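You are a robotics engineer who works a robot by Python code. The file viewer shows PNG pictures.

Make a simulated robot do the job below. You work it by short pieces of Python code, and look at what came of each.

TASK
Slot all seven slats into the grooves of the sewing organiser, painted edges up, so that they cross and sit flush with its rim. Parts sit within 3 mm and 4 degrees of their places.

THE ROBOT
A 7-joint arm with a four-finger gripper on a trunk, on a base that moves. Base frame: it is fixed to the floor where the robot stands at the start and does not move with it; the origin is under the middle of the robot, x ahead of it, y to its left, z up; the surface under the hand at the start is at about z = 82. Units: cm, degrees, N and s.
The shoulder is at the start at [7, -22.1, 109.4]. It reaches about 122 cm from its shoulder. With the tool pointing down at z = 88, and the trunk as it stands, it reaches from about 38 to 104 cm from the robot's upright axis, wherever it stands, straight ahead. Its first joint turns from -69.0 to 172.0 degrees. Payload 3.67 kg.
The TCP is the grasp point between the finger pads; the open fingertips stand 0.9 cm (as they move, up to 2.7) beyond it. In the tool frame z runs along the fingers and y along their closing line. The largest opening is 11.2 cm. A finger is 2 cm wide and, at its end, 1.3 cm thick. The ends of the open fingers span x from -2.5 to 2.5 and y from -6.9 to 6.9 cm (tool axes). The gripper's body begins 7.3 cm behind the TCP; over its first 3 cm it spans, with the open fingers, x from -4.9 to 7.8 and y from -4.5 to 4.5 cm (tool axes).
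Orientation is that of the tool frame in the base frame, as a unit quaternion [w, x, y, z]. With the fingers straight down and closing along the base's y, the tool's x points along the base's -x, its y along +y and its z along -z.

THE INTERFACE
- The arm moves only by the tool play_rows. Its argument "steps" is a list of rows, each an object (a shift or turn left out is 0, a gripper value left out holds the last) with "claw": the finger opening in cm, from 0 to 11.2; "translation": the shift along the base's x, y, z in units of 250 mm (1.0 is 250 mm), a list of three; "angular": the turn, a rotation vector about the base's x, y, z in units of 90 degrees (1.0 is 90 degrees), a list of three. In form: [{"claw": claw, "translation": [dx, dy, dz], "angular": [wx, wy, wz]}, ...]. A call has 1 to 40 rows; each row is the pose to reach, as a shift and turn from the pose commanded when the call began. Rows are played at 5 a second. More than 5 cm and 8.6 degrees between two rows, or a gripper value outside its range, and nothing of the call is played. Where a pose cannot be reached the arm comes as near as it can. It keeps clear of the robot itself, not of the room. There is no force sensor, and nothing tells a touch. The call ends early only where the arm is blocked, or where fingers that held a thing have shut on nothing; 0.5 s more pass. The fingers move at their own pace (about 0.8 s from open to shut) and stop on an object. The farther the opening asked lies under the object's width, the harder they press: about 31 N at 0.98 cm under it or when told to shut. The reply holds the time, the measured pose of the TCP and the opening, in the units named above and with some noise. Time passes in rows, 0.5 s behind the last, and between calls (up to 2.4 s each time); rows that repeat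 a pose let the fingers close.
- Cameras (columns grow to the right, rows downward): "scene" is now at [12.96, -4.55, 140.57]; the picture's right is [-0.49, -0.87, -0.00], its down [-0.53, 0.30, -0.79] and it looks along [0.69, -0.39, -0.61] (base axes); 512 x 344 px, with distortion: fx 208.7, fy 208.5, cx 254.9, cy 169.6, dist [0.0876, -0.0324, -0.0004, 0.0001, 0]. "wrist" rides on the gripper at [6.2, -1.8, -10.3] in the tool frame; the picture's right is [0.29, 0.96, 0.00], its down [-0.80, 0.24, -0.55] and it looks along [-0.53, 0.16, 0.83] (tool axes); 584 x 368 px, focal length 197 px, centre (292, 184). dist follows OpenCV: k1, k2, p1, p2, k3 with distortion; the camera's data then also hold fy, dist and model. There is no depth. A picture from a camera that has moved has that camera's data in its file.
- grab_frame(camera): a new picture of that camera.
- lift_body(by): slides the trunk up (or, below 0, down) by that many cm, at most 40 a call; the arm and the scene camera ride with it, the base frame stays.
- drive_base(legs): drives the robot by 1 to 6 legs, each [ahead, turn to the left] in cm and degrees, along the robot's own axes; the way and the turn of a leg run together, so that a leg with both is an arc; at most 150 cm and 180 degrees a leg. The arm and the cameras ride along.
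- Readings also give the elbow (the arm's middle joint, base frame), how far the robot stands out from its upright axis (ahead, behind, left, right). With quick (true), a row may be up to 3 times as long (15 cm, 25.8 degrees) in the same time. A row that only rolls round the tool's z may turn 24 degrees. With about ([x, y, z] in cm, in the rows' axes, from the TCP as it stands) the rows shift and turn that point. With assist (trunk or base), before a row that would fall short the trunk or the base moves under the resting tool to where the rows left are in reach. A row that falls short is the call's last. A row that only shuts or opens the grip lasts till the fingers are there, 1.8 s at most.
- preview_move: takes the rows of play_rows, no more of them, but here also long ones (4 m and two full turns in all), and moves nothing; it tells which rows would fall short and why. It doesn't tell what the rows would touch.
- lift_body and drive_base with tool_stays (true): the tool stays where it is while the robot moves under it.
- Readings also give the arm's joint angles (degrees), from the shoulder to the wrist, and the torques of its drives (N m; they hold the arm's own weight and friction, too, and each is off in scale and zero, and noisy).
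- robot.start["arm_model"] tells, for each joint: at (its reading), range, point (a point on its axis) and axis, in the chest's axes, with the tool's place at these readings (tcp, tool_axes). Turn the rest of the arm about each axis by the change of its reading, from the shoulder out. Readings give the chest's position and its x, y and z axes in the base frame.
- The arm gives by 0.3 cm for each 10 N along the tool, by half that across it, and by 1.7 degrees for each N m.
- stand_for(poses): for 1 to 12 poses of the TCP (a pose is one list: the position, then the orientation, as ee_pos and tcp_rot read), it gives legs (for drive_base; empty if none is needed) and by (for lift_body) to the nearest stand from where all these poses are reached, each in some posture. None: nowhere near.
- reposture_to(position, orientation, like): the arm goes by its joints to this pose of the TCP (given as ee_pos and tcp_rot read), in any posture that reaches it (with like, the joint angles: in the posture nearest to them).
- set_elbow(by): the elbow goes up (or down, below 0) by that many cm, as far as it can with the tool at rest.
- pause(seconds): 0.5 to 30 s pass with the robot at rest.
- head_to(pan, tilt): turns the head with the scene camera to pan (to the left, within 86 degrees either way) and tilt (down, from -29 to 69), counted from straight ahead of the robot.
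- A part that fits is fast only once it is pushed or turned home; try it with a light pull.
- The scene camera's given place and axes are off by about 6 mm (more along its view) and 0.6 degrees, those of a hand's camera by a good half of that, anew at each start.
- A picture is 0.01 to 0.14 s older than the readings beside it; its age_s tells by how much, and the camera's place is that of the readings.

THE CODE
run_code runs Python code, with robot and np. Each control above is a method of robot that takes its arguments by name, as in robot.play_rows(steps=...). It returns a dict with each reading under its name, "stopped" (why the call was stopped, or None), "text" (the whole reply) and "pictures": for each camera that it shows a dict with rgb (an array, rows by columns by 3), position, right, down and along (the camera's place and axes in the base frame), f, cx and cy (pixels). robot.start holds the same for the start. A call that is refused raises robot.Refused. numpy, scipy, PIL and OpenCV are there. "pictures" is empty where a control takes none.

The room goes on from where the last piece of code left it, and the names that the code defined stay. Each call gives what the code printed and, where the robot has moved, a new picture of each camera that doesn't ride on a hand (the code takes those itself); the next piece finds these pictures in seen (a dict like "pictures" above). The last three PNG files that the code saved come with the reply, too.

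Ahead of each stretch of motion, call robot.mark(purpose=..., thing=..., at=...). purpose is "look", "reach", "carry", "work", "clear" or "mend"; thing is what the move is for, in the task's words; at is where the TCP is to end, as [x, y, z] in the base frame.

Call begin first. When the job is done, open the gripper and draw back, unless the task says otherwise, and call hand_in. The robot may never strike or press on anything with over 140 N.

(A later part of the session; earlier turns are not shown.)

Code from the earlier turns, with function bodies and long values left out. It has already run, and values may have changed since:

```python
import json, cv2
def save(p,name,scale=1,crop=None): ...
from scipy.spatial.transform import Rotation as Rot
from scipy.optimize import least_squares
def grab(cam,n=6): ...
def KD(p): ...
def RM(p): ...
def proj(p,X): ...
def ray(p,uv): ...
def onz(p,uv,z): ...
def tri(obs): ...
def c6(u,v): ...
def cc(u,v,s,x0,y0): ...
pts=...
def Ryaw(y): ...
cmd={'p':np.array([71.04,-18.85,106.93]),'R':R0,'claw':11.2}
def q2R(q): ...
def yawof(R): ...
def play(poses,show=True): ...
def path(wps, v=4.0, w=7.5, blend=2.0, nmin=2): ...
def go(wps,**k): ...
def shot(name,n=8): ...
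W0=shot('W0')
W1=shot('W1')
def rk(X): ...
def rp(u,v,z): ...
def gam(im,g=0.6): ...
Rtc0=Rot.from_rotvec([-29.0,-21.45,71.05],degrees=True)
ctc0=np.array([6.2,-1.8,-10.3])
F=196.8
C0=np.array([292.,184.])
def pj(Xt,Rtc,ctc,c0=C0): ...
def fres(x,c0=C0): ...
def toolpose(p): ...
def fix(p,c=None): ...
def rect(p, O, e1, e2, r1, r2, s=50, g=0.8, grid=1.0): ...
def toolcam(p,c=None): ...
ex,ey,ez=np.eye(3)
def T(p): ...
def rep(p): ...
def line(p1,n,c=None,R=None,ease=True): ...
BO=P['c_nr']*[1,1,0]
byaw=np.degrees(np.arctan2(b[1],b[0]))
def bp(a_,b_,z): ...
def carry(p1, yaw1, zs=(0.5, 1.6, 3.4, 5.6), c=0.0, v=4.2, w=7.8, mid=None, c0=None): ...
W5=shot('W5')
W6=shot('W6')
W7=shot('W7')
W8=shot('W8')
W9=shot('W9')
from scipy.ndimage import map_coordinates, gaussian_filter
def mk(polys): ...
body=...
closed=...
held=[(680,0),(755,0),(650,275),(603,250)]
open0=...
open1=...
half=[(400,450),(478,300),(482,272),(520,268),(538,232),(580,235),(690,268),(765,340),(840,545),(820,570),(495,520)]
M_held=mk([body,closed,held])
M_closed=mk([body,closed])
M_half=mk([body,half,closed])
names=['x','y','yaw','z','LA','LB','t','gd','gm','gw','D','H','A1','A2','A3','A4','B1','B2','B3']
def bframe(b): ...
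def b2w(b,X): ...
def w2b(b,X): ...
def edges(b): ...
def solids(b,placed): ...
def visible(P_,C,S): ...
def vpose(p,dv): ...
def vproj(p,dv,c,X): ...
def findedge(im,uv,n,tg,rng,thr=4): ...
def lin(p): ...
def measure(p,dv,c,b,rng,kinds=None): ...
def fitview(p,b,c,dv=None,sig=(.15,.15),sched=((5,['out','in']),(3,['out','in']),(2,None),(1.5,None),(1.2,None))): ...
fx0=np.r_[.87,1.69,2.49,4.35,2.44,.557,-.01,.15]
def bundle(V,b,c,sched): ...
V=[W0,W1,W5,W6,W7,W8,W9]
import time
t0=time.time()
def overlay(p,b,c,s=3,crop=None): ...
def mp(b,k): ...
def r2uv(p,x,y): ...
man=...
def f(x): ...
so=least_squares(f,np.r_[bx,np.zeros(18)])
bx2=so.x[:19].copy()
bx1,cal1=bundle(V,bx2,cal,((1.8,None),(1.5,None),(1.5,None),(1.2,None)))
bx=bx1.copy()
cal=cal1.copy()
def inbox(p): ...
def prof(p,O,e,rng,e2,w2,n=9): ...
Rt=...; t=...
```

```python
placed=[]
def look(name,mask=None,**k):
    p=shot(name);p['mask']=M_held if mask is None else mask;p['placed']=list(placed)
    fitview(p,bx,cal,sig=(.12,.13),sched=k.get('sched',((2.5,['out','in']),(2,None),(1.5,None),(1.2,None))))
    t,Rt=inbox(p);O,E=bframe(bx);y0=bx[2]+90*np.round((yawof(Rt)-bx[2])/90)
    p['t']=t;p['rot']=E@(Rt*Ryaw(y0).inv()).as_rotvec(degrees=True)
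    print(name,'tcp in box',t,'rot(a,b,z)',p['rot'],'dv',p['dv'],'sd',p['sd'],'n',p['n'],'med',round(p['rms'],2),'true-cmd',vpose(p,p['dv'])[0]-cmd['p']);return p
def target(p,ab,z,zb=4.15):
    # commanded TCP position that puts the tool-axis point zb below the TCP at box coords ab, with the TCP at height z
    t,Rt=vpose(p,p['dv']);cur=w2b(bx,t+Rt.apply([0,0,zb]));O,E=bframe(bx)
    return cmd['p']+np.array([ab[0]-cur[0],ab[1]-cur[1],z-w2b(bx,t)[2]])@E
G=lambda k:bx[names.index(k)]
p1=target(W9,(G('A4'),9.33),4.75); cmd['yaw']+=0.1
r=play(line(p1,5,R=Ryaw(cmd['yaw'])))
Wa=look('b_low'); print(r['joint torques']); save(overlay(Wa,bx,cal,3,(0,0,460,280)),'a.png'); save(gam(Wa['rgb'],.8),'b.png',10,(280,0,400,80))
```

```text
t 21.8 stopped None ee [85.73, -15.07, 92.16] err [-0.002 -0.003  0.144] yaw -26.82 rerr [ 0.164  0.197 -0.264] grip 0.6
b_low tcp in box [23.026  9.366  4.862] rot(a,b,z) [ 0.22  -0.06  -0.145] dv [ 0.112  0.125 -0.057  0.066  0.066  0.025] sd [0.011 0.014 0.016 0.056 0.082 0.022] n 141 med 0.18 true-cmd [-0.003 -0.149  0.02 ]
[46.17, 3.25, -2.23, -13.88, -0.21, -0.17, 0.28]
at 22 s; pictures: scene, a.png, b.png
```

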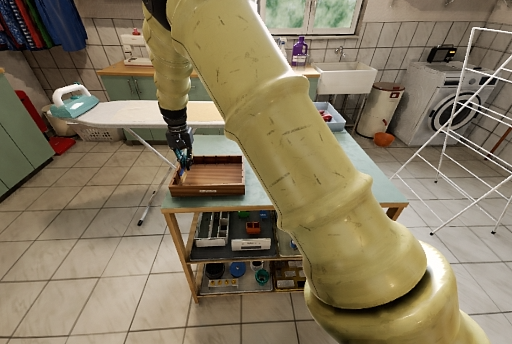

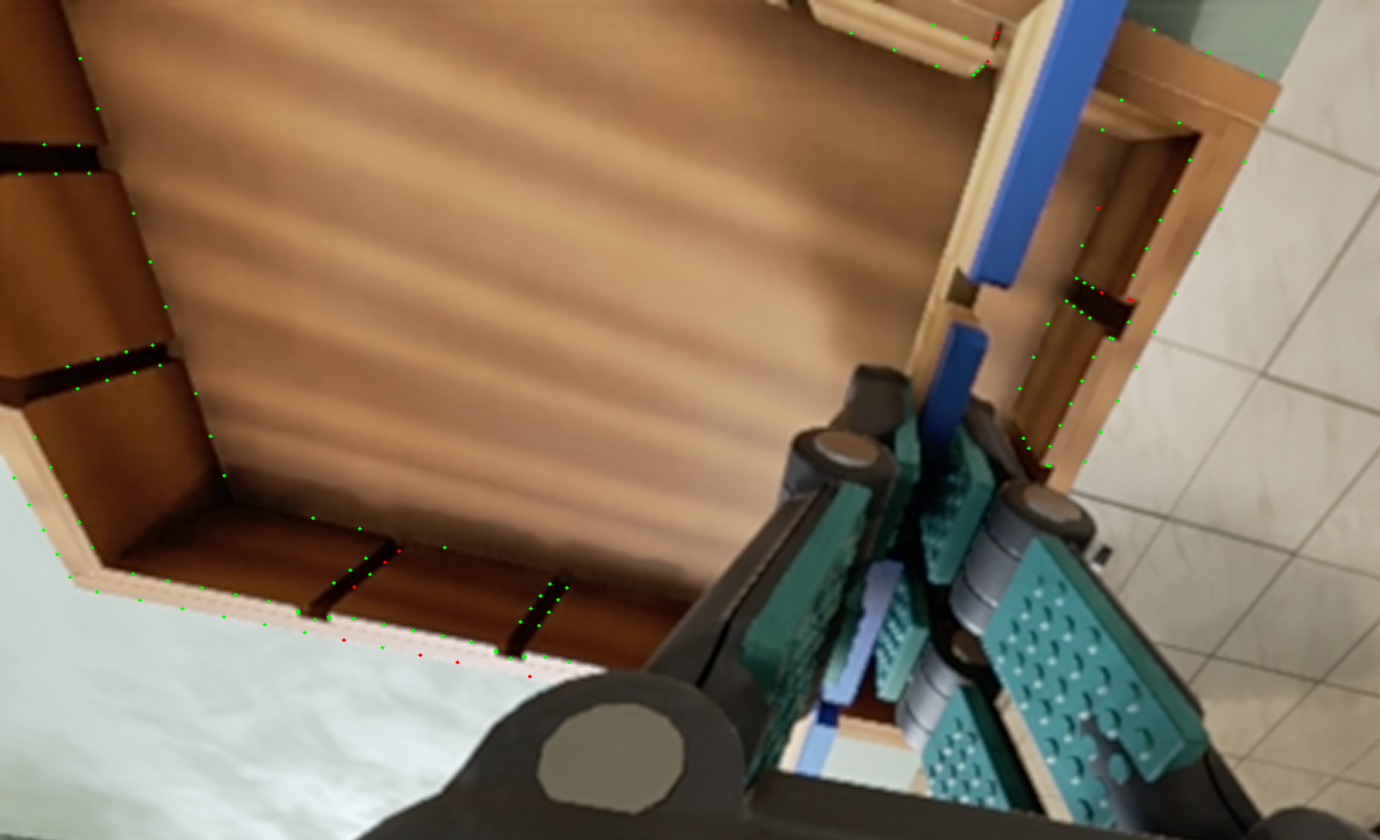

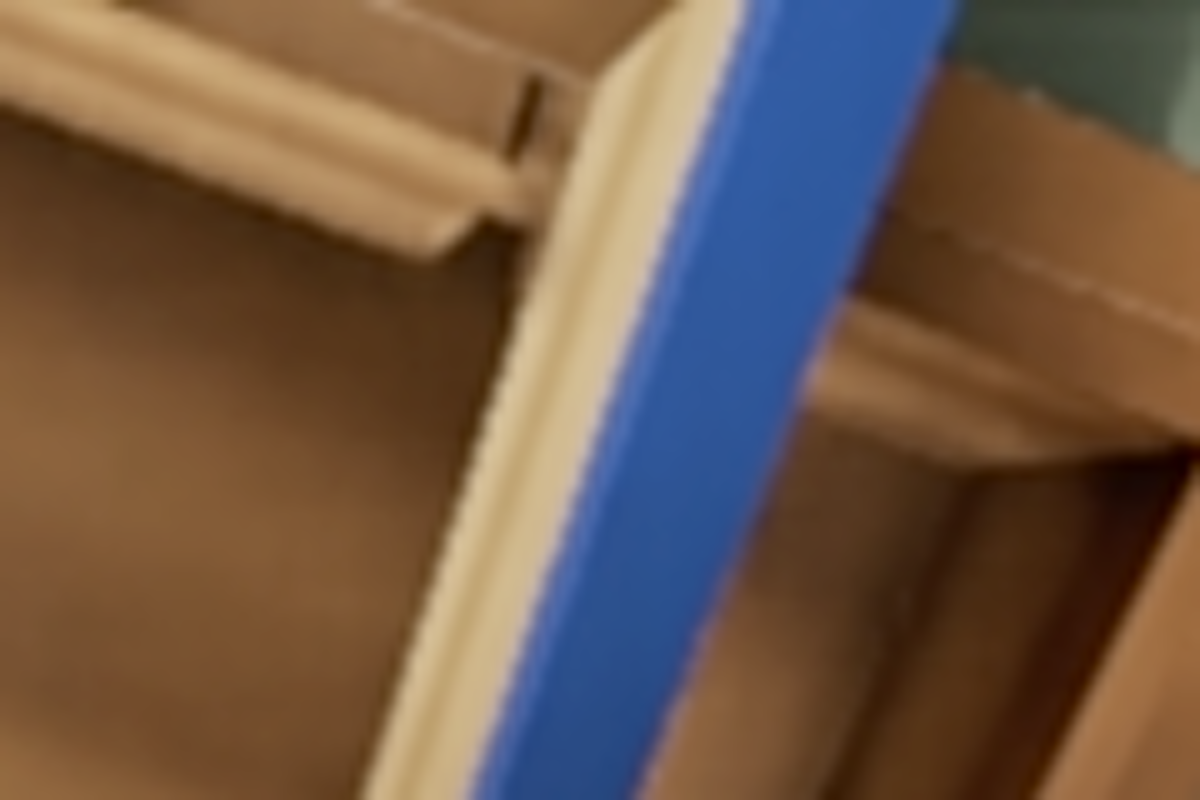

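```python
def insert(p,ab,z,dyaw=0.,n=4,zb=4.15):
    p1=target(p,ab,z,zb);p0=cmd['p'].copy();cmd['yaw']+=dyaw;R=Ryaw(cmd['yaw'])
    zs=p0[2]+(p1[2]-p0[2])*np.r_[0.06,np.arange(1,n+1)/n]
    return play([(np.r_[p1[:2],z_],R,cmd['claw']) for z_ in zs])
def held_check(W,z=-.2,xs=(7,5.6,-6.5)):
    for x in xs: print(x,[q for q in prof(W,np.array([x,0,z]),ey,(-1.1,.6),ex,.5) if q[1]>3])
    print('along',[q for q in prof(W,np.array([0,0.12,z]),ex,(-7.2,8),ey,.1) if q[1]>3])
r=insert(Wa,(G('A4'),9.33),3.0,0.2)
Wb=look('b_in'); print(r['joint torques']); held_check(Wb); save(overlay(Wb,bx,cal,3,(0,0,460,280)),'a.png')
```

```text
t 23.1 stopped None ee [85.52, -15.18, 90.18] err [-0.166 -0.067  0.026] yaw -26.35 rerr [0.026 0.112 0.008] grip 0.6
b_in tcp in box [22.938  9.267  2.867] rot(a,b,z) [ 0.354 -0.029  0.346] dv [ 0.133  0.016 -0.15   0.142  0.062 -0.059] sd [0.009 0.017 0.018 0.07  0.093 0.031] n 105 med 0.17 true-cmd [-0.084 -0.136 -0.113]
[47.05, 3.17, -2.89, -13.07, -0.3, -0.33, 0.2]
7 [(-0.94, 4.3), (-0.85, 27.0), (-0.72, 5.6), (-0.62, 6.3), (-0.41, 20.9), (-0.29, 6.6), (0.33, 12.0)]
5.6 [(-0.85, 23.0), (-0.73, 5.5), (-0.64, 5.8), (-0.41, 17.6), (-0.29, 6.4), (0.29, 7.0)]
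-6.5 [(-0.78, 18.8), (-0.43, 8.1), (-0.31, 5.6), (0.33, 15.5)]
along [(-5.53, 12.2), (-4.65, 12.8), (-0.4, 5.2), (4.21, 9.2), (4.87, 12.5), (4.95, 9.4)]
at 23 s; pictures: scene, a.png
```

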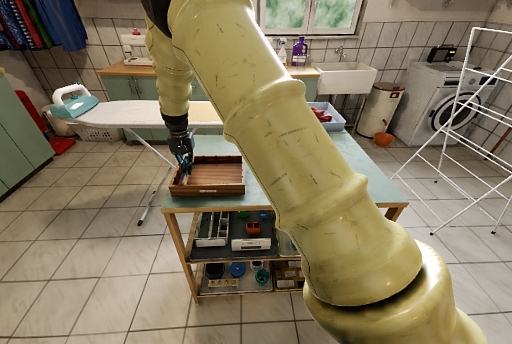

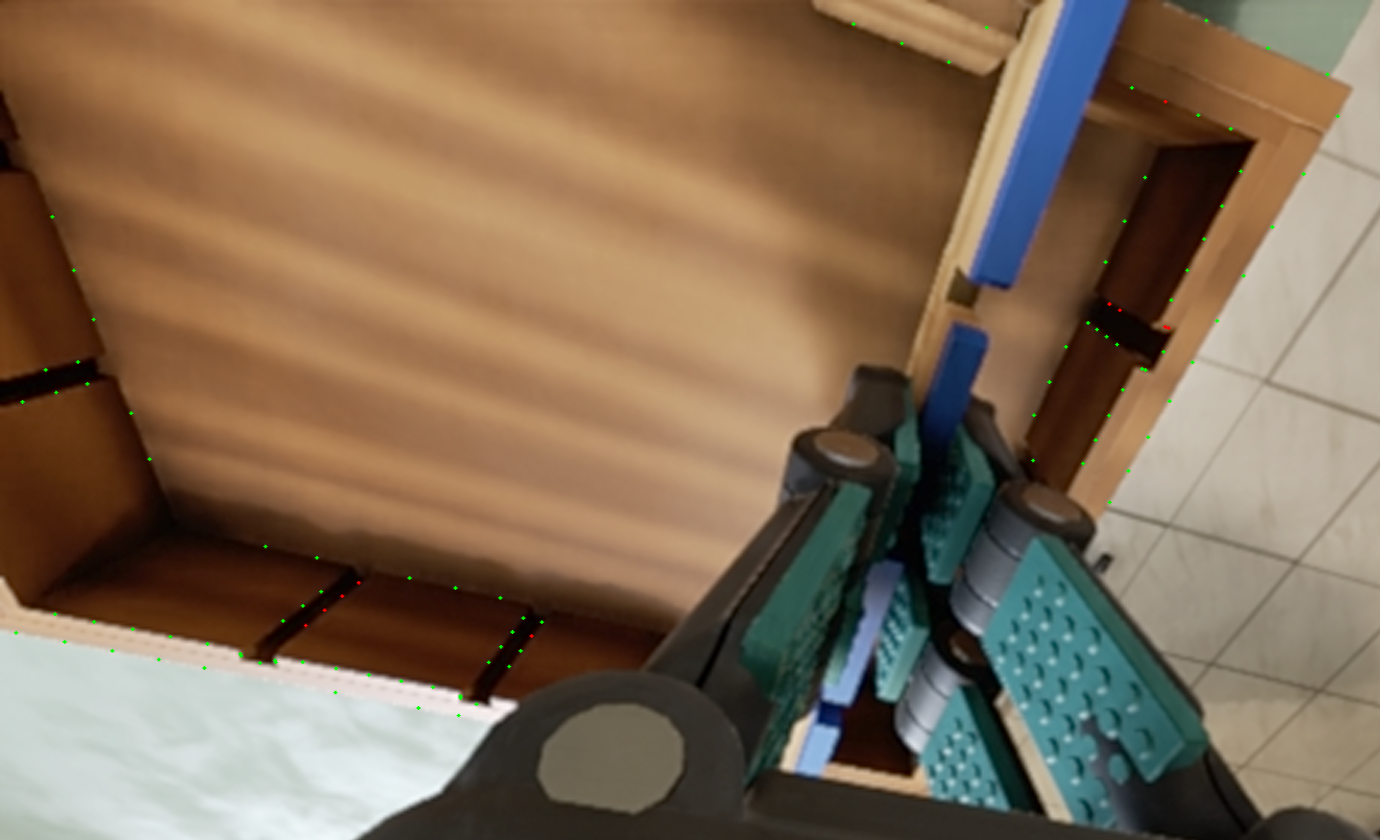

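```python
robot.mark(purpose='work',thing='blue slat',at=[float(x) for x in b2w(bx,(G('A4'),9.33,-.2))])
r=insert(Wb,(G('A4'),9.32),-0.45,-0.15,n=5)
Wc=look('b_home'); print(r['joint torques']); held_check(Wc); save(overlay(Wc,bx,cal,2),'a.png')
```

```text
t 24.5 stopped None ee [85.6, -15.1, 87.16] err [-0.167  0.028  0.323] yaw -26.60 rerr [-0.026 -0.112 -0.091] grip 0.6
b_home tcp in box [22.969  9.332 -0.121] rot(a,b,z) [ 0.135 -0.09   0.172] dv [ 0.08   0.009 -0.029  0.139  0.059  0.016] sd [0.005 0.018 0.018 0.078 0.104 0.042] n 82 med 0.19 true-cmd [-0.093 -0.123  0.216]
[41.64, 3.35, -2.29, -12.56, -0.22, 0.15, 0.14]
7 [(-0.85, 21.8), (-0.72, 4.2), (-0.62, 6.2), (-0.41, 17.4), (0.33, 17.9)]
5.6 [(-0.85, 19.1), (-0.73, 4.1), (-0.63, 5.8), (-0.41, 15.2), (0.33, 12.7)]
-6.5 [(-0.75, 7.6), (-0.51, 6.0), (-0.32, 9.4), (0.34, 18.1)]
along [(-5.53, 12.2), (-4.66, 12.4), (-0.41, 4.3), (4.2, 4.8), (4.31, 7.8), (4.84, 3.7), (4.96, 10.1)]
at 25 s; pictures: scene, a.png
```

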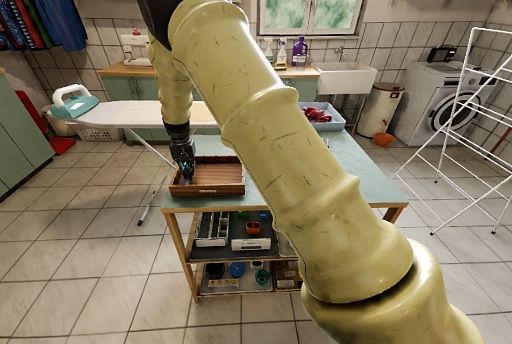

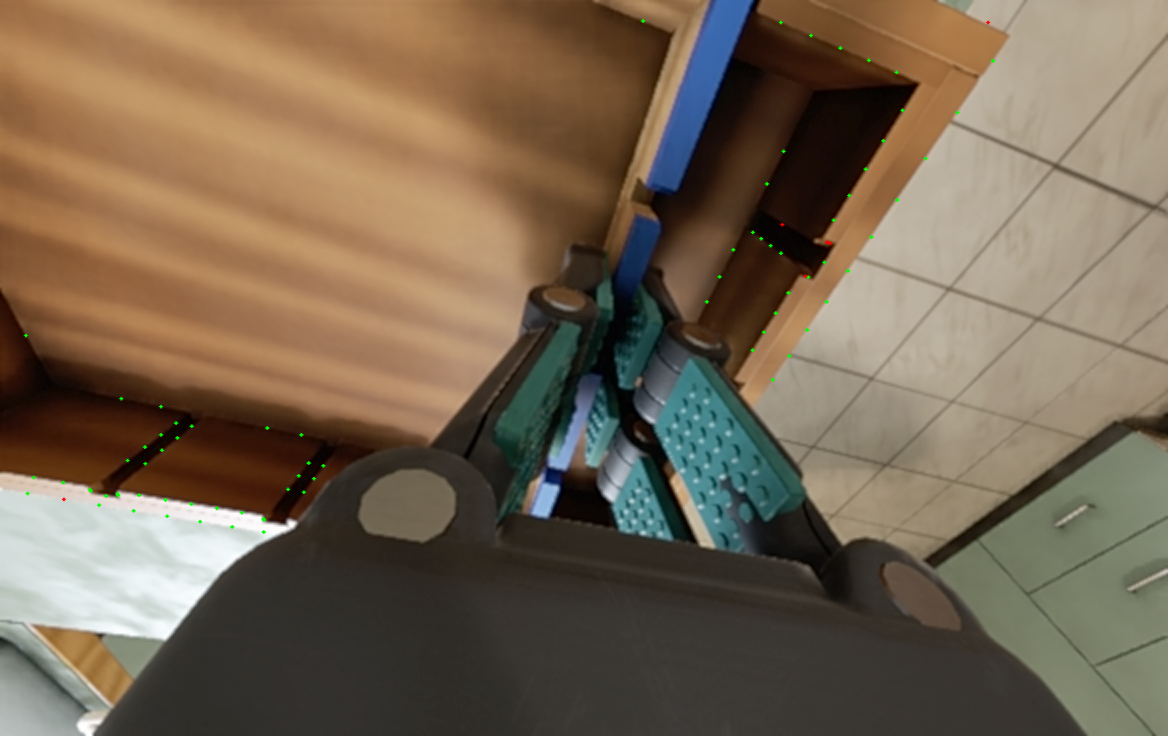

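```python
ph=cmd['p'].copy()
r=play(line(ph+[0,0,-0.35],2))
Wd=look('b_press'); print(r['joint torques']); held_check(Wd)
```

```text
t 25.2 stopped None ee [85.61, -15.1, 87.16] err [-0.157  0.028  0.673] yaw -26.60 rerr [-0.026 -0.112 -0.091] grip 0.6
b_press tcp in box [22.965  9.342 -0.12 ] rot(a,b,z) [ 0.141 -0.038  0.166] dv [ 0.076  0.006 -0.028  0.155  0.048  0.017] sd [0.005 0.018 0.017 0.077 0.103 0.042] n 80 med 0.18 true-cmd [-0.086 -0.131  0.567]
[36.9, 2.4, -1.58, -9.99, -0.26, 0.58, 0.2]
7 [(-0.85, 21.8), (-0.72, 4.1), (-0.62, 6.1), (-0.41, 17.2), (0.33, 17.9)]
5.6 [(-0.85, 18.9), (-0.73, 4.1), (-0.63, 5.8), (-0.41, 15.2), (0.33, 12.6)]
-6.5 [(-0.75, 7.4), (-0.51, 5.8), (-0.32, 9.6), (0.34, 17.7)]
along [(-5.53, 12.2), (-4.65, 12.2), (-0.41, 4.3), (4.19, 4.8), (4.3, 8.3), (4.84, 3.8), (4.96, 10.0)]
at 25 s; pictures: scene
```

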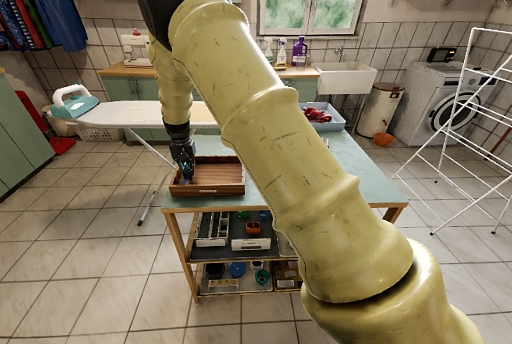

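```python
r=play(line(ph+[0,0,0.55],3))
We=look('b_pull'); print(r['joint torques']); held_check(We)
```

```text
t 26.3 stopped None ee [85.75, -15.27, 87.44] err [-0.017 -0.142  0.053] yaw -26.35 rerr [-0.059  0.249  0.158] grip 0.6
b_pull tcp in box [22.971  9.337  0.108] rot(a,b,z) [ 0.275 -0.094  0.181] dv [ 0.021  0.043 -0.016  0.091  0.086 -0.121] sd [0.005 0.016 0.016 0.072 0.097 0.04 ] n 83 med 0.12 true-cmd [-0.087 -0.124 -0.105]
[47.38, 2.78, -3.48, -14.62, -0.23, 0.16, 0.29]
7 [(-0.85, 22.9), (-0.72, 4.6), (-0.62, 6.2), (-0.41, 17.7), (0.33, 17.7)]
5.6 [(-0.86, 20.1), (-0.74, 4.4), (-0.63, 5.9), (-0.41, 15.9), (-0.28, 3.9), (0.33, 12.4)]
-6.5 [(-0.76, 7.6), (-0.52, 7.3), (-0.42, 5.7), (-0.31, 8.8), (0.35, 17.5)]
along [(-5.53, 12.1), (-4.66, 11.8), (-0.41, 3.7), (4.2, 5.0), (4.3, 8.0), (4.85, 4.8), (4.96, 8.4)]
at 26 s; pictures: scene
```

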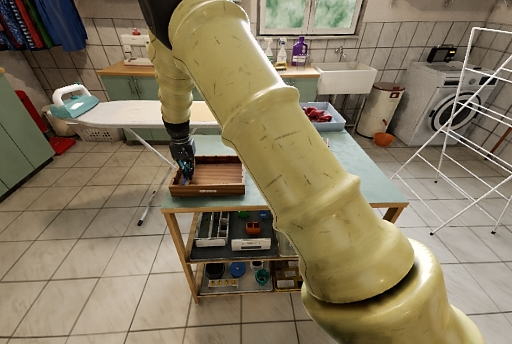

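```python
r=play(line(ph+[0,0,-0.85],4))
Wf=look('b_press2'); print(r['joint torques']); held_check(Wf)
```

```text
t 27.3 stopped None ee [85.61, -15.01, 87.16] err [-0.157  0.118  1.173] yaw -26.49 rerr [0.   0.   0.02] grip 0.6
b_press2 tcp in box [22.947  9.343 -0.122] rot(a,b,z) [0.16  0.038 0.216] dv [ 0.158  0.018 -0.092  0.123  0.075 -0.041] sd [0.005 0.018 0.017 0.077 0.103 0.041] n 79 med 0.17 true-cmd [-0.094 -0.148  1.065]
[31.87, 3.06, -0.87, -7.85, -0.32, 0.65, 0.16]
7 [(-0.85, 21.1), (-0.72, 4.1), (-0.62, 6.2), (-0.41, 17.1), (0.33, 17.6)]
5.6 [(-0.86, 18.9), (-0.74, 4.0), (-0.63, 5.8), (-0.41, 15.0), (0.32, 12.4)]
-6.5 [(-0.76, 7.0), (-0.5, 5.5), (-0.31, 9.2), (0.36, 18.0)]
along [(-5.54, 12.0), (-4.66, 12.0), (-0.41, 3.7), (4.2, 5.3), (4.31, 8.0), (4.85, 3.7), (4.96, 9.9)]
at 27 s; pictures: scene
```

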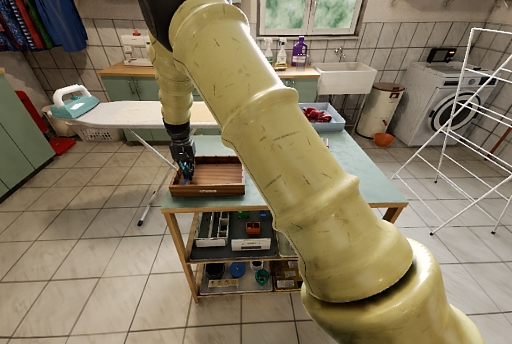

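```python
offr=np.array([-0.165,-0.268,0.0])
def release(relief,c=1.5):
    p=cmd['p']+[0,0,relief];return [(p,cmd['R'],0.),(p,cmd['R'],c)]
def travel(p1,yaw1,pre=(),zs=(0.6,2.0,4.2),c=None,v=4.2,w=7.8,zt=97.,end=(1.2,0.3,0)):
    # optional release rows, straight lift, then one smooth arch down to p1
    rows=list(pre);p0=(rows[-1][0] if rows else cmd['p']).copy();y0=cmd['yaw'];c=(rows[-1][2] if rows else cmd['claw']) if c is None else c
    rows+=[(p0+[0,0,z],cmd['R'],c) for z in zs]
    A=p0+[0,0,zs[-1]];D=np.array(p1,float)
    B=np.r_[A[:2]+(D-A)[:2]*0.03,zt];C=np.r_[D[:2]-(D-A)[:2]*0.03,zt]
    u=np.linspace(0,1,400)[:,None];X=(1-u)**3*A+3*(1-u)**2*u*B+3*(1-u)*u**2*C+u**3*D
    s=np.r_[0,np.cumsum(np.linalg.norm(np.diff(X,axis=0),axis=1))];Lt=s[-1]
    n=int(np.ceil(max(Lt/v,abs(yaw1-y0)/w)+2.0))
    sp=np.minimum(1,np.minimum((np.arange(n)+1.5)/2.5,np.arange(n,0,-1)/4.));f=np.cumsum(sp);f/=f[-1]
    for x in f: rows.append((np.array([np.interp(x*Lt,s,X[:,k]) for k in range(3)]),Ryaw(y0+(yaw1-y0)*x),c))
    r=play(rows);cmd['yaw']=yaw1;return r
def hover_check(name,z=3.7,xs=(7,5.6,-7.5)):
    W=shot(name);rep(W)
    for x in xs: print(x,[q for q in prof(W,np.array([x,0,z]),ey,(-1.1,.9),ex,.4) if q[1]>3])
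    print('along',[q for q in prof(W,np.array([0,0.1,z]),ex,(-12,9.2),ey,.08) if q[1]>3])
    save(rect(toolcam(W),np.array([0,0,z]),-ex,-ey,(-11,14),(-4,4),55),'a.png');return W
robot.mark(purpose='clear',thing='blue slat',at=[float(x) for x in cmd['p']+[0,0,1.1]])
r=play(release(1.1))
robot.mark(purpose='reach',thing='yellow slat',at=[float(x) for x in rp(.72,4.72,86.8)])
r=travel(rp(.72,4.72,90.7)-offr,-45.5)
Wy=hover_check('y_hover',xs=(7.5,4.5,-7.5)); save(Wy,'w.png',2)
```

```text
t 28.2 stopped None ee [85.85, -15.25, 87.22] err [ 0.083 -0.122  0.133] yaw -26.49 rerr [0.   0.   0.02] grip 1.47
t 32.5 stopped None ee [81.47, -69.47, 90.75] err [ 0.024 -0.219  0.05 ] yaw -45.18 rerr [0.194 0.167 0.322] grip 1.47
y_hover tool [ 81.416 -69.546  90.727] t-cmd [-0.03  -0.295  0.027] t-ee [-0.054 -0.076 -0.023] rot [0.101 0.182 0.163]
7.5 [(-0.74, 6.1), (-0.35, 23.8), (0.31, 26.2)]
4.5 [(-0.76, 3.9), (-0.36, 20.9), (0.31, 23.0)]
-7.5 [(-0.65, 11.6), (-0.12, 6.7), (0.29, 14.6)]
along [(-5.56, 11.4), (-5.14, 3.3), (-4.7, 15.4), (-0.21, 10.9), (0.68, 14.3), (5.73, 12.0), (5.88, 19.4), (5.96, 17.0), (6.04, 11.2), (6.49, 18.7), (6.7, 5.2)]
at 32 s; pictures: scene, a.png, w.png
```

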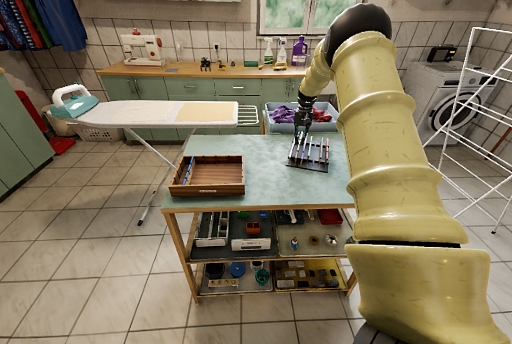

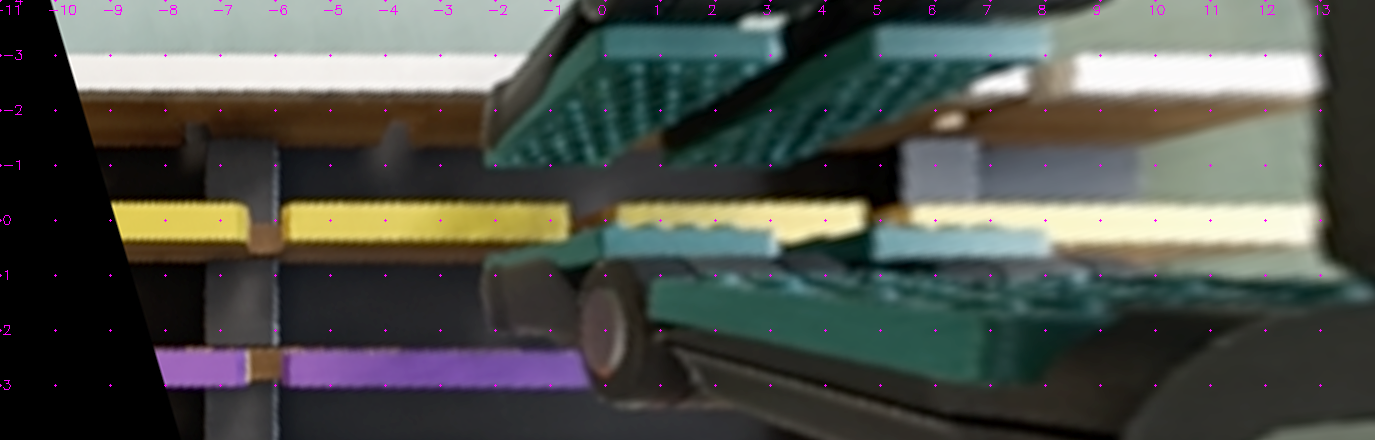

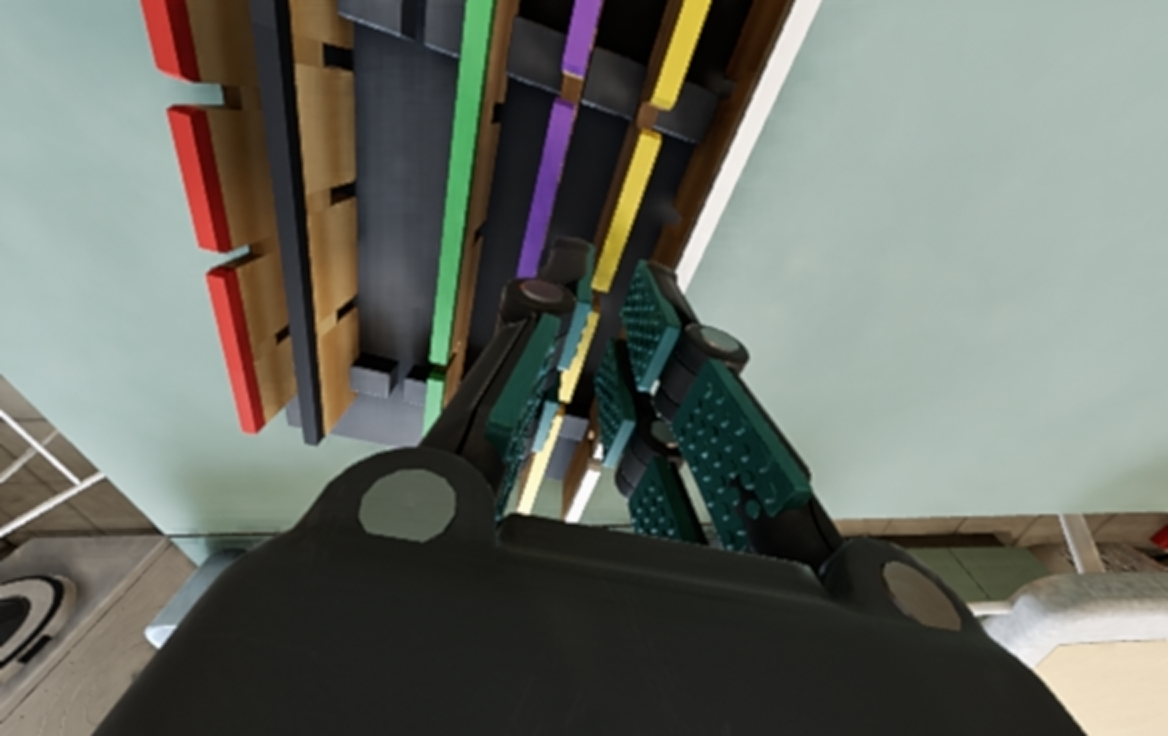

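```python
def grip(dx,dy,dz,dyaw=0.):
    pg=cmd['p']+cmd['R'].apply([dx,dy,dz]);cmd['yaw']+=dyaw;Rg=Ryaw(cmd['yaw'])
    return play(line(pg,4,R=Rg)+[(pg,Rg,0.0)])
def held_view(W,z=-.2,f='a.png'): save(rect(toolcam(W),np.array([0,0,z]),-ex,-ey,(-9,9),(-2,2),75),f)
r=grip(0.2,-0.02,4.0,-0.1)
Wy2=shot('y_grip');rep(Wy2);held_check(Wy2,xs=(7.4,4.6,-6.6));held_view(Wy2)
```

```text
t 34.2 stopped None ee [81.23, -69.3, 86.8] err [-0.061 -0.178  0.1  ] yaw -45.18 rerr [0.195 0.167 0.422] grip 0.58
y_grip tool [ 81.123 -69.48   86.684] t-cmd [-0.169 -0.358 -0.016] t-ee [-0.107 -0.18  -0.116] rot [0.135 0.396 0.368]
7.4 [(-0.83, 4.2), (-0.43, 3.2), (-0.32, 34.0), (0.25, 3.8), (0.33, 37.4)]
4.6 [(-0.32, 27.4), (0.24, 3.3), (0.34, 31.0)]
-6.6 [(-0.85, 3.4), (-0.34, 21.5), (0.34, 15.3)]
along [(-5.95, 13.6), (-5.07, 13.5), (-0.53, 14.7), (0.4, 12.3), (5.45, 14.8), (5.64, 29.7), (5.75, 18.1), (5.83, 11.2), (6.24, 32.4), (6.44, 7.7)]
at 35 s; pictures: scene, a.png
```

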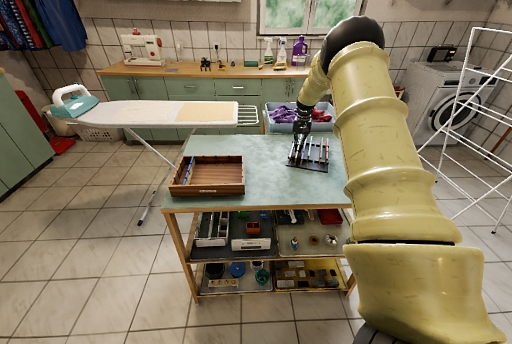

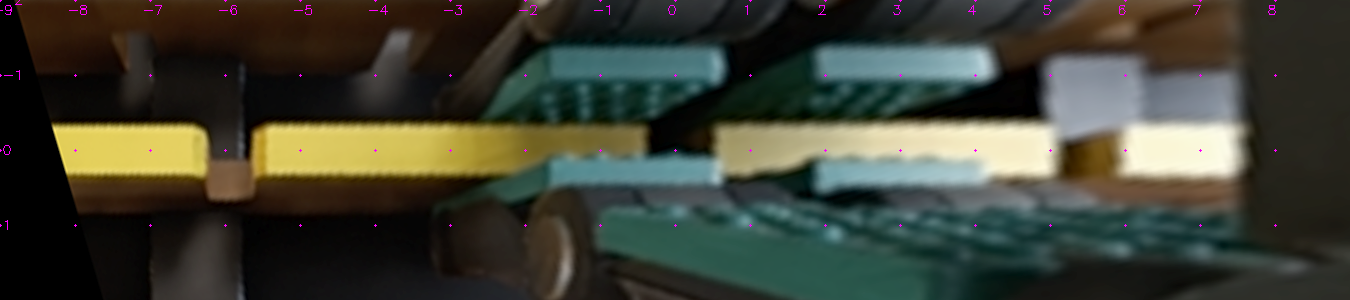

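```python
placed=['A4']
off=np.array([-0.08,-0.15,-0.08])
robot.mark(purpose='carry',thing='yellow slat',at=[float(x) for x in b2w(bx,(12.87,G('B1'),-.15))])
r=travel(b2w(bx,(12.87,G('B1'),5.6))-off,bx[2]+90,zs=(0.5,1.6,3.4,5.6),v=3.3,w=6.0,zt=97)
Wy3=look('y_over',sched=((4,['out','in']),(2.5,['out','in']),(2,None),(1.5,None),(1.2,None))); print(r['joint torques'],r['joint angles']); held_check(Wy3,xs=(7.4,4.6,-6.6)); save(overlay(Wy3,bx,cal,2),'a.png')
```

```text
t 40.4 stopped None ee [77.01, -22.21, 93.0] err [-0.202 -0.094  0.146] yaw 63.44 rerr [-0.255 -0.023  0.061] grip 0.58
y_over tcp in box [12.755  4.902  5.624] rot(a,b,z) [-0.218 -0.184  0.029] dv [ 0.15  -0.21  -0.05  -0.049 -0.028 -0.043] sd [0.022 0.015 0.022 0.082 0.103 0.035] n 106 med 0.22 true-cmd [-0.075 -0.281 -0.056]
[41.23, -4.87, 5.44, -11.91, -0.2, -0.13, 0.31] [140.7, 11.7, 11.2, 99.4, -23.3, -45.0, -45.1]
7.4 [(-0.85, 35.2), (-0.71, 4.9), (-0.62, 5.0), (-0.42, 6.0), (-0.3, 7.8), (0.24, 3.7), (0.33, 37.3)]
4.6 [(-0.86, 22.5), (-0.65, 4.6), (-0.4, 4.6), (-0.29, 7.1), (0.33, 28.2)]
-6.6 [(-0.8, 18.1), (-0.31, 5.5), (0.35, 15.7)]
along [(-5.02, 8.0), (-2.5, 5.4), (-0.86, 3.7), (-0.58, 6.0), (-0.21, 4.7), (2.16, 7.0), (5.45, 3.6), (5.63, 24.4), (5.7, 3.5), (6.25, 12.2), (6.44, 16.1)]
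at 40 s; pictures: scene, a.png
```

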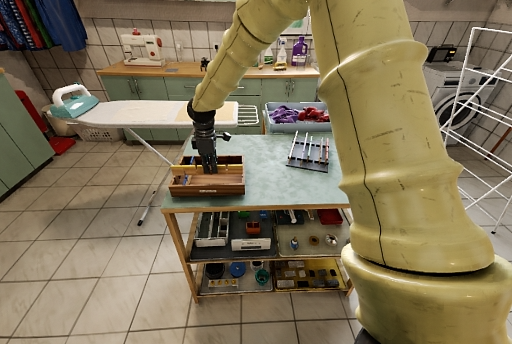

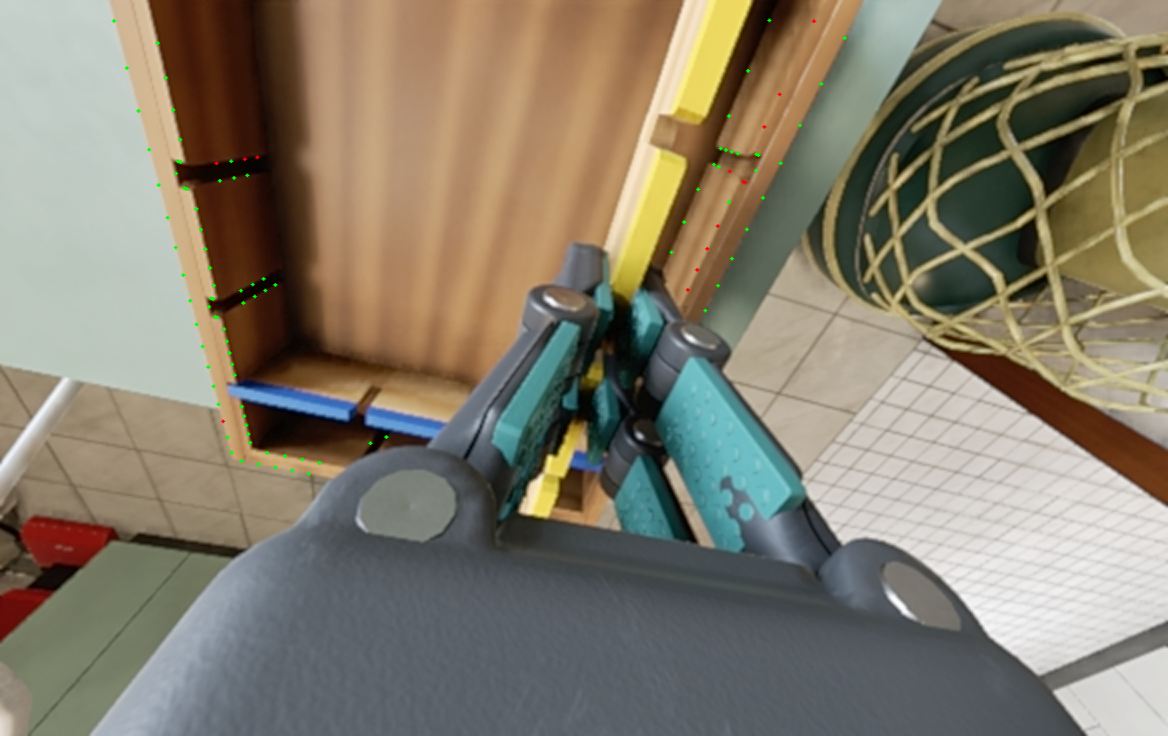

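```python
V=[W0,W1,W5,W6,W7,W8,W9,Wa,Wb,Wc,Wy3]
bx1,cal1=bundle(V,bx,cal,((1.5,None),(1.2,None)))
def vcam(p,c=None):
    c=cal if c is None else c
    t,Rt=vpose(p,p['dv']);Rc=(Rt*Rot.from_rotvec(c[:3],degrees=True)*Rtc0).as_matrix()
    q=dict(p); q.update(position=t+Rt.apply(ctc0+c[3:6]),right=Rc[:,0],down=Rc[:,1],along=Rc[:,2],cx=291.5,cy=183.5); return q
def topview(p,s=44,z=0.):
    O,E=bframe(bx);im=rect(vcam(p) if 'dv' in p else p,O+[0,0,z],E[0],E[1],(-1,29.5),(-1,22.5),s,grid=0)
    LA,LB,t,gd,gm=bx[4:9]
    def R_(a0,b0,a1,b1,col): cv2.rectangle(im,(int(round((a0+1)*s)),int(round((b0+1)*s))),(int(round((a1+1)*s)),int(round((b1+1)*s))),col,1)
    R_(0,0,LA,LB,(0,255,0));R_(t,t,LA-t,LB-t,(0,255,0))
    for g in bx[12:16]: R_(g-gm/2,t-gd,g+gm/2,LB-t+gd,(0,255,255))
    for g in bx[16:19]: R_(t-gd,g-gm/2,LA-t+gd,g+gm/2,(0,255,255))
    return im
bx=bx1.copy();cal=cal1.copy()
print(inbox(Wy3)[0]); held_check(Wy2,xs=())
save(topview(Wy3),'a.png'); S3=grab('scene',8); save(S3,'s.png',14,(160,145,255,205))
```

```text
W0 259 [-0.174 -0.052  0.012 -0.082 -0.023  0.035]
W1 99 [ 0.02   0.09   0.05   0.049  0.07  -0.07 ]
W5 202 [-0.067 -0.009 -0.011  0.009 -0.058 -0.068]
W6 116 [-0.001  0.027  0.041  0.046 -0.006  0.036]
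W7 83 [ 0.002  0.045 -0.048 -0.011 -0.022  0.061]
W8 150 [ 0.051  0.027  0.088 -0.016 -0.095 -0.033]
W9 179 [-0.014 -0.043  0.013 -0.069 -0.064  0.008]
b_low 140 [ 0.044  0.101 -0.023  0.016  0.05   0.03 ]
b_in 103 [ 0.064 -0.007 -0.114  0.087  0.028 -0.057]
b_home 82 [ 0.007 -0.01   0.014  0.08   0.024  0.042]
y_over 105 [ 0.069 -0.169 -0.02   0.003 -0.062 -0.018]
{'x': (66.985, 0.035), 'y': (-31.599, 0.03), 'yaw': (-26.577, 0.06), 'z': (87.295, 0.109), 'LA': (28.187, 0.044), 'LB': (21.164, 0.034), 't': (1.1, 0.004), 'gd': (0.401, 0.007), 'gm': (0.922, 0.007), 'gw': (0.644, 0.008), 'D': (4.351, 0.017), 'H': (5.299, 0.038), 'A1': (6.899, 0.014), 'A2': (12.905, 0.021), 'A3': (18.301, 0.03), 'A4': (22.905, 0.037), 'B1': (4.808, 0.011), 'B2': (9.207, 0.018), 'B3': (14.408, 0.025)}
cal [ 0.238  0.153  0.142 -0.285 -0.347  0.356  0.871  1.702  2.518  4.377  2.459  0.56   0.017  0.145] [0.045 0.05  0.056 0.026 0.015 0.103]
[12.772  4.872  5.533]
along [(-5.98, 13.6), (-5.09, 13.6), (-0.54, 14.6), (0.4, 12.3), (5.48, 14.6), (5.67, 29.7), (5.79, 18.1), (5.86, 11.1), (6.28, 32.3), (6.48, 7.5)]
at 40 s; pictures: a.png, s.png
```

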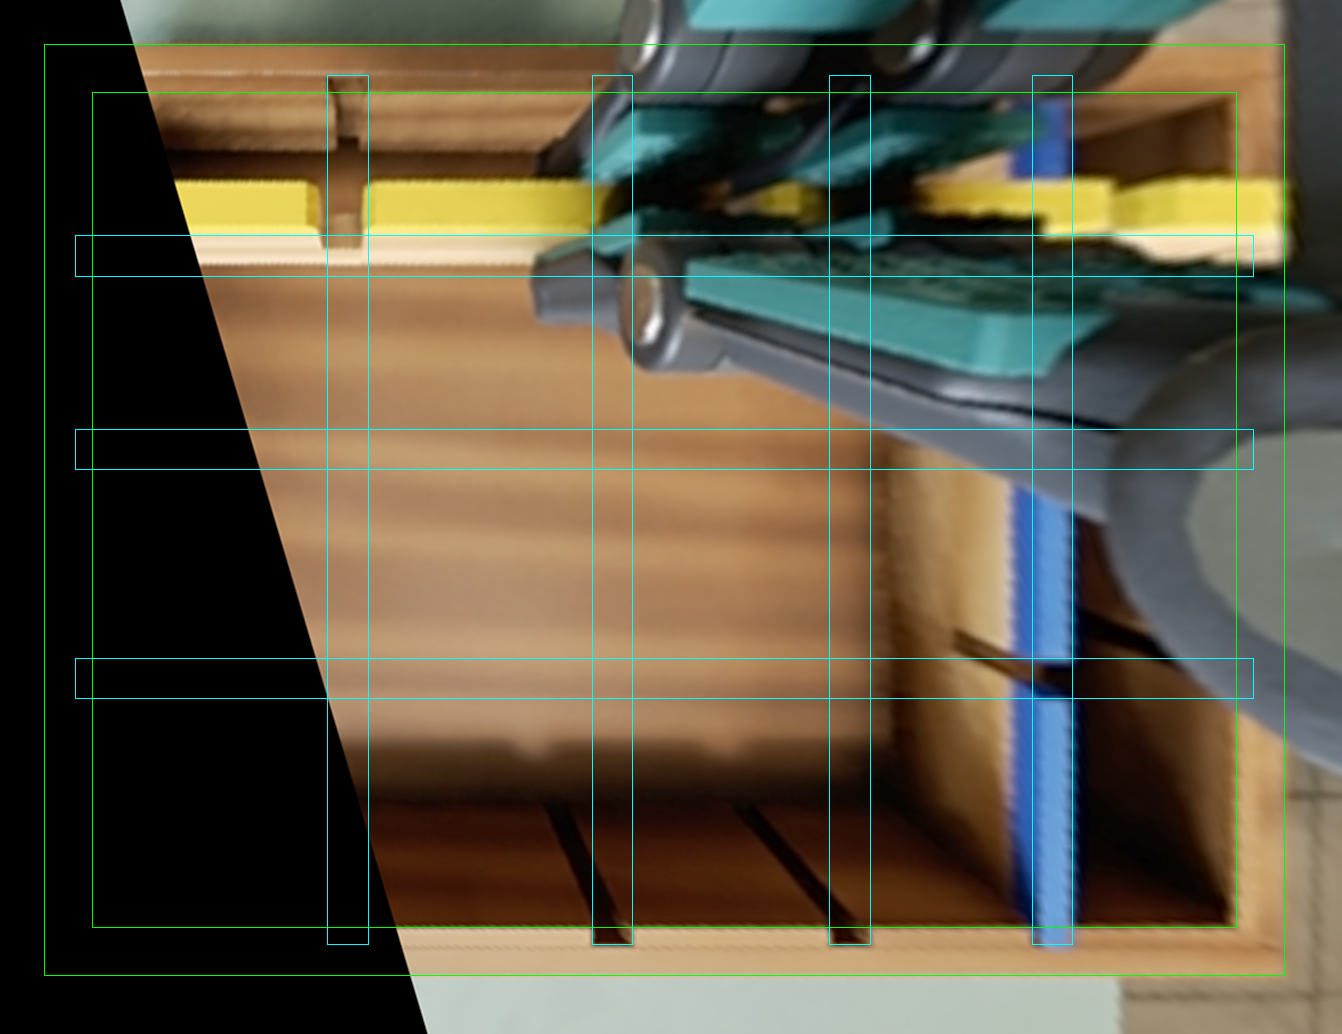

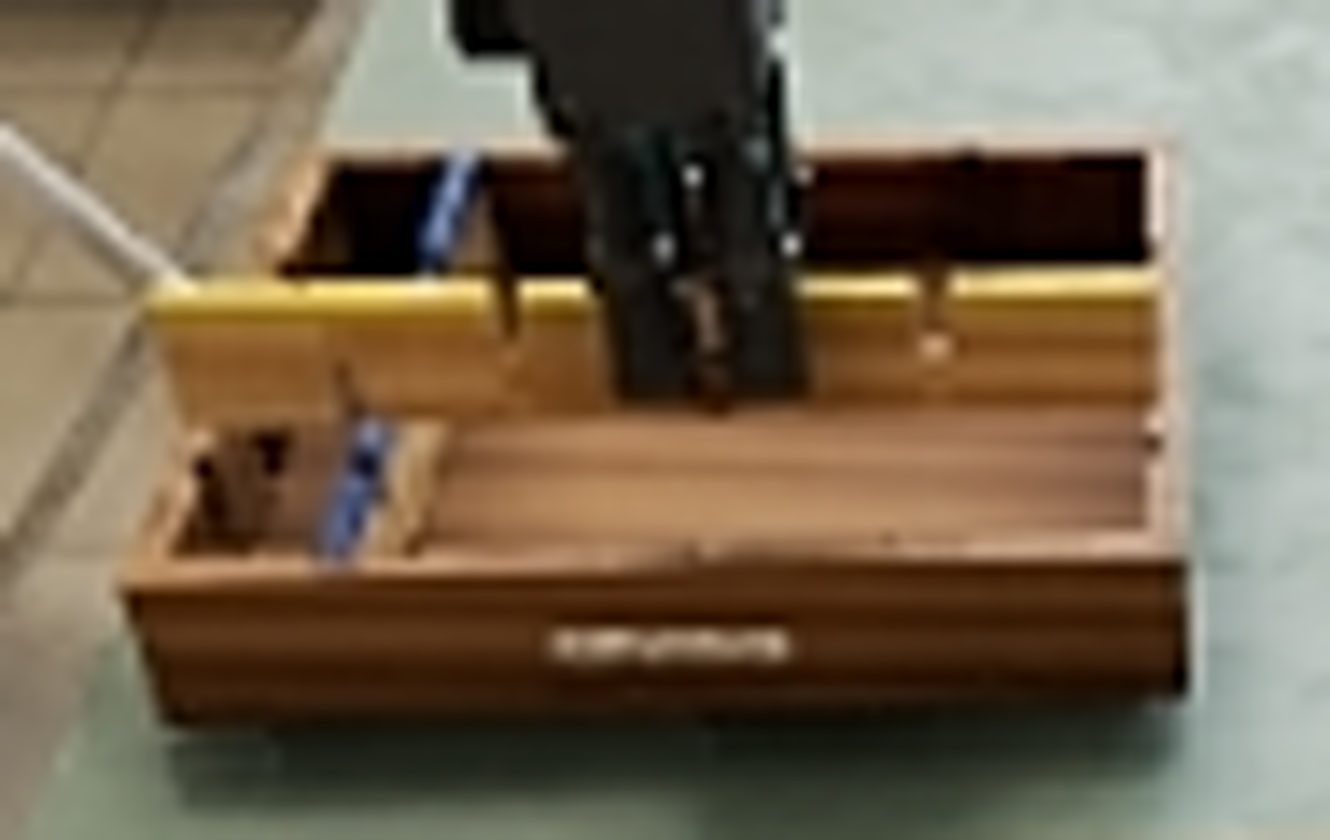

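```python
r=insert(Wy3,(12.88,G('B1')),2.9,0.0,n=5)
Wy4=look('y_in'); print(r['joint torques']); held_check(Wy4,z=-.29,xs=(7.4,4.6,-6.6)); save(topview(Wy4),'a.png')
```

```text
t 41.8 stopped None ee [77.1, -22.01, 90.18] err [-0.093 -0.034 -0.042] yaw 63.44 rerr [-0.158  0.037  0.061] grip 0.58
y_in tcp in box [12.929  4.809  2.828] rot(a,b,z) [-0.103 -0.126 -0.043] dv [-0.102  0.023 -0.065  0.126 -0.042 -0.049] sd [0.017 0.01  0.021 0.072 0.097 0.03 ] n 102 med 0.18 true-cmd [-0.123 -0.212 -0.098]
[41.58, -6.08, 6.28, -12.89, -0.21, -0.05, 0.32]
7.4 [(-0.87, 36.5), (-0.74, 4.8), (-0.65, 5.3), (-0.45, 6.1), (-0.33, 6.9), (0.21, 3.9), (0.3, 38.8)]
4.6 [(-0.88, 24.0), (-0.67, 4.4), (-0.43, 4.8), (-0.32, 6.3), (0.3, 27.5)]
-6.6 [(-0.82, 18.1), (-0.32, 5.1), (0.35, 19.5)]
along [(-5.4, 3.4), (-4.95, 8.5), (-2.46, 4.8), (-0.8, 3.7), (-0.52, 6.1), (-0.15, 5.1), (2.21, 6.9), (5.49, 4.0), (5.67, 32.1), (6.28, 21.2), (6.48, 17.2)]
at 42 s; pictures: scene, a.png
```

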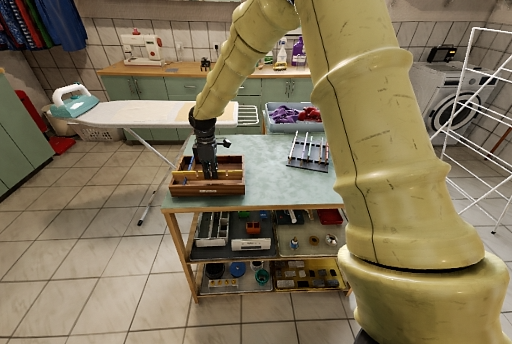

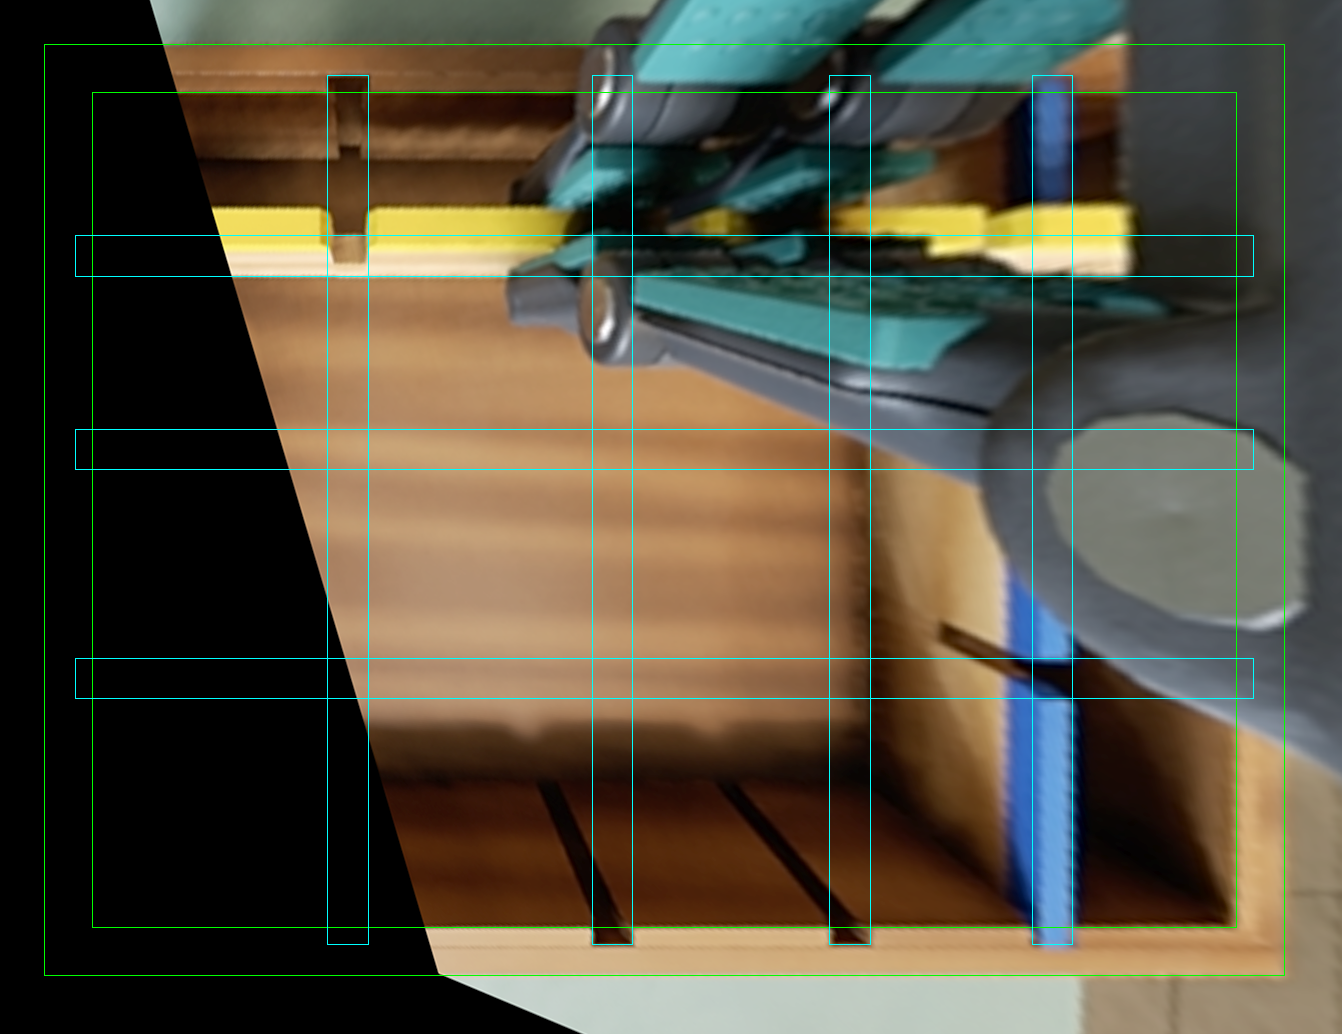

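```python
robot.mark(purpose='work',thing='yellow slat',at=[float(x) for x in b2w(bx,(12.9,G('B1'),-.25))])
r=insert(Wy4,(12.91,G('B1')),-0.7,0.0,n=5)
Wy5=look('y_home'); print(r['joint torques']); held_check(Wy5,z=-.29,xs=(7.4,4.6,-6.6)); save(topview(Wy5),'a.png')
```

```text
t 43.3 stopped None ee [77.05, -22.08, 87.08] err [-0.131 -0.099  0.386] yaw 63.44 rerr [-0.255 -0.023  0.061] grip 0.58
y_home tcp in box [12.877  4.809 -0.292] rot(a,b,z) [-0.191 -0.143 -0.036] dv [-0.151 -0.123 -0.063  0.113  0.016  0.069] sd [0.016 0.009 0.02  0.08  0.093 0.036] n 72 med 0.19 true-cmd [-0.134 -0.253  0.31 ]
[36.04, -3.27, 3.59, -8.81, -0.35, 0.41, 0.11]
7.4 [(-0.87, 28.7), (-0.64, 8.7), (-0.44, 6.1), (-0.31, 5.0), (0.23, 4.3), (0.32, 40.1)]
4.6 [(-0.88, 20.8), (-0.43, 4.5), (-0.3, 4.5), (0.32, 32.3)]
-6.6 [(-0.76, 14.5), (-0.37, 4.3), (0.35, 20.4)]
along [(-5.38, 4.5), (-4.95, 11.1), (-2.46, 4.8), (-0.81, 3.7), (-0.53, 6.6), (-0.17, 5.2), (0.06, 3.4), (2.2, 7.1), (5.48, 4.2), (5.67, 37.5), (6.27, 29.6), (6.47, 17.7)]
at 43 s; pictures: scene, a.png
```

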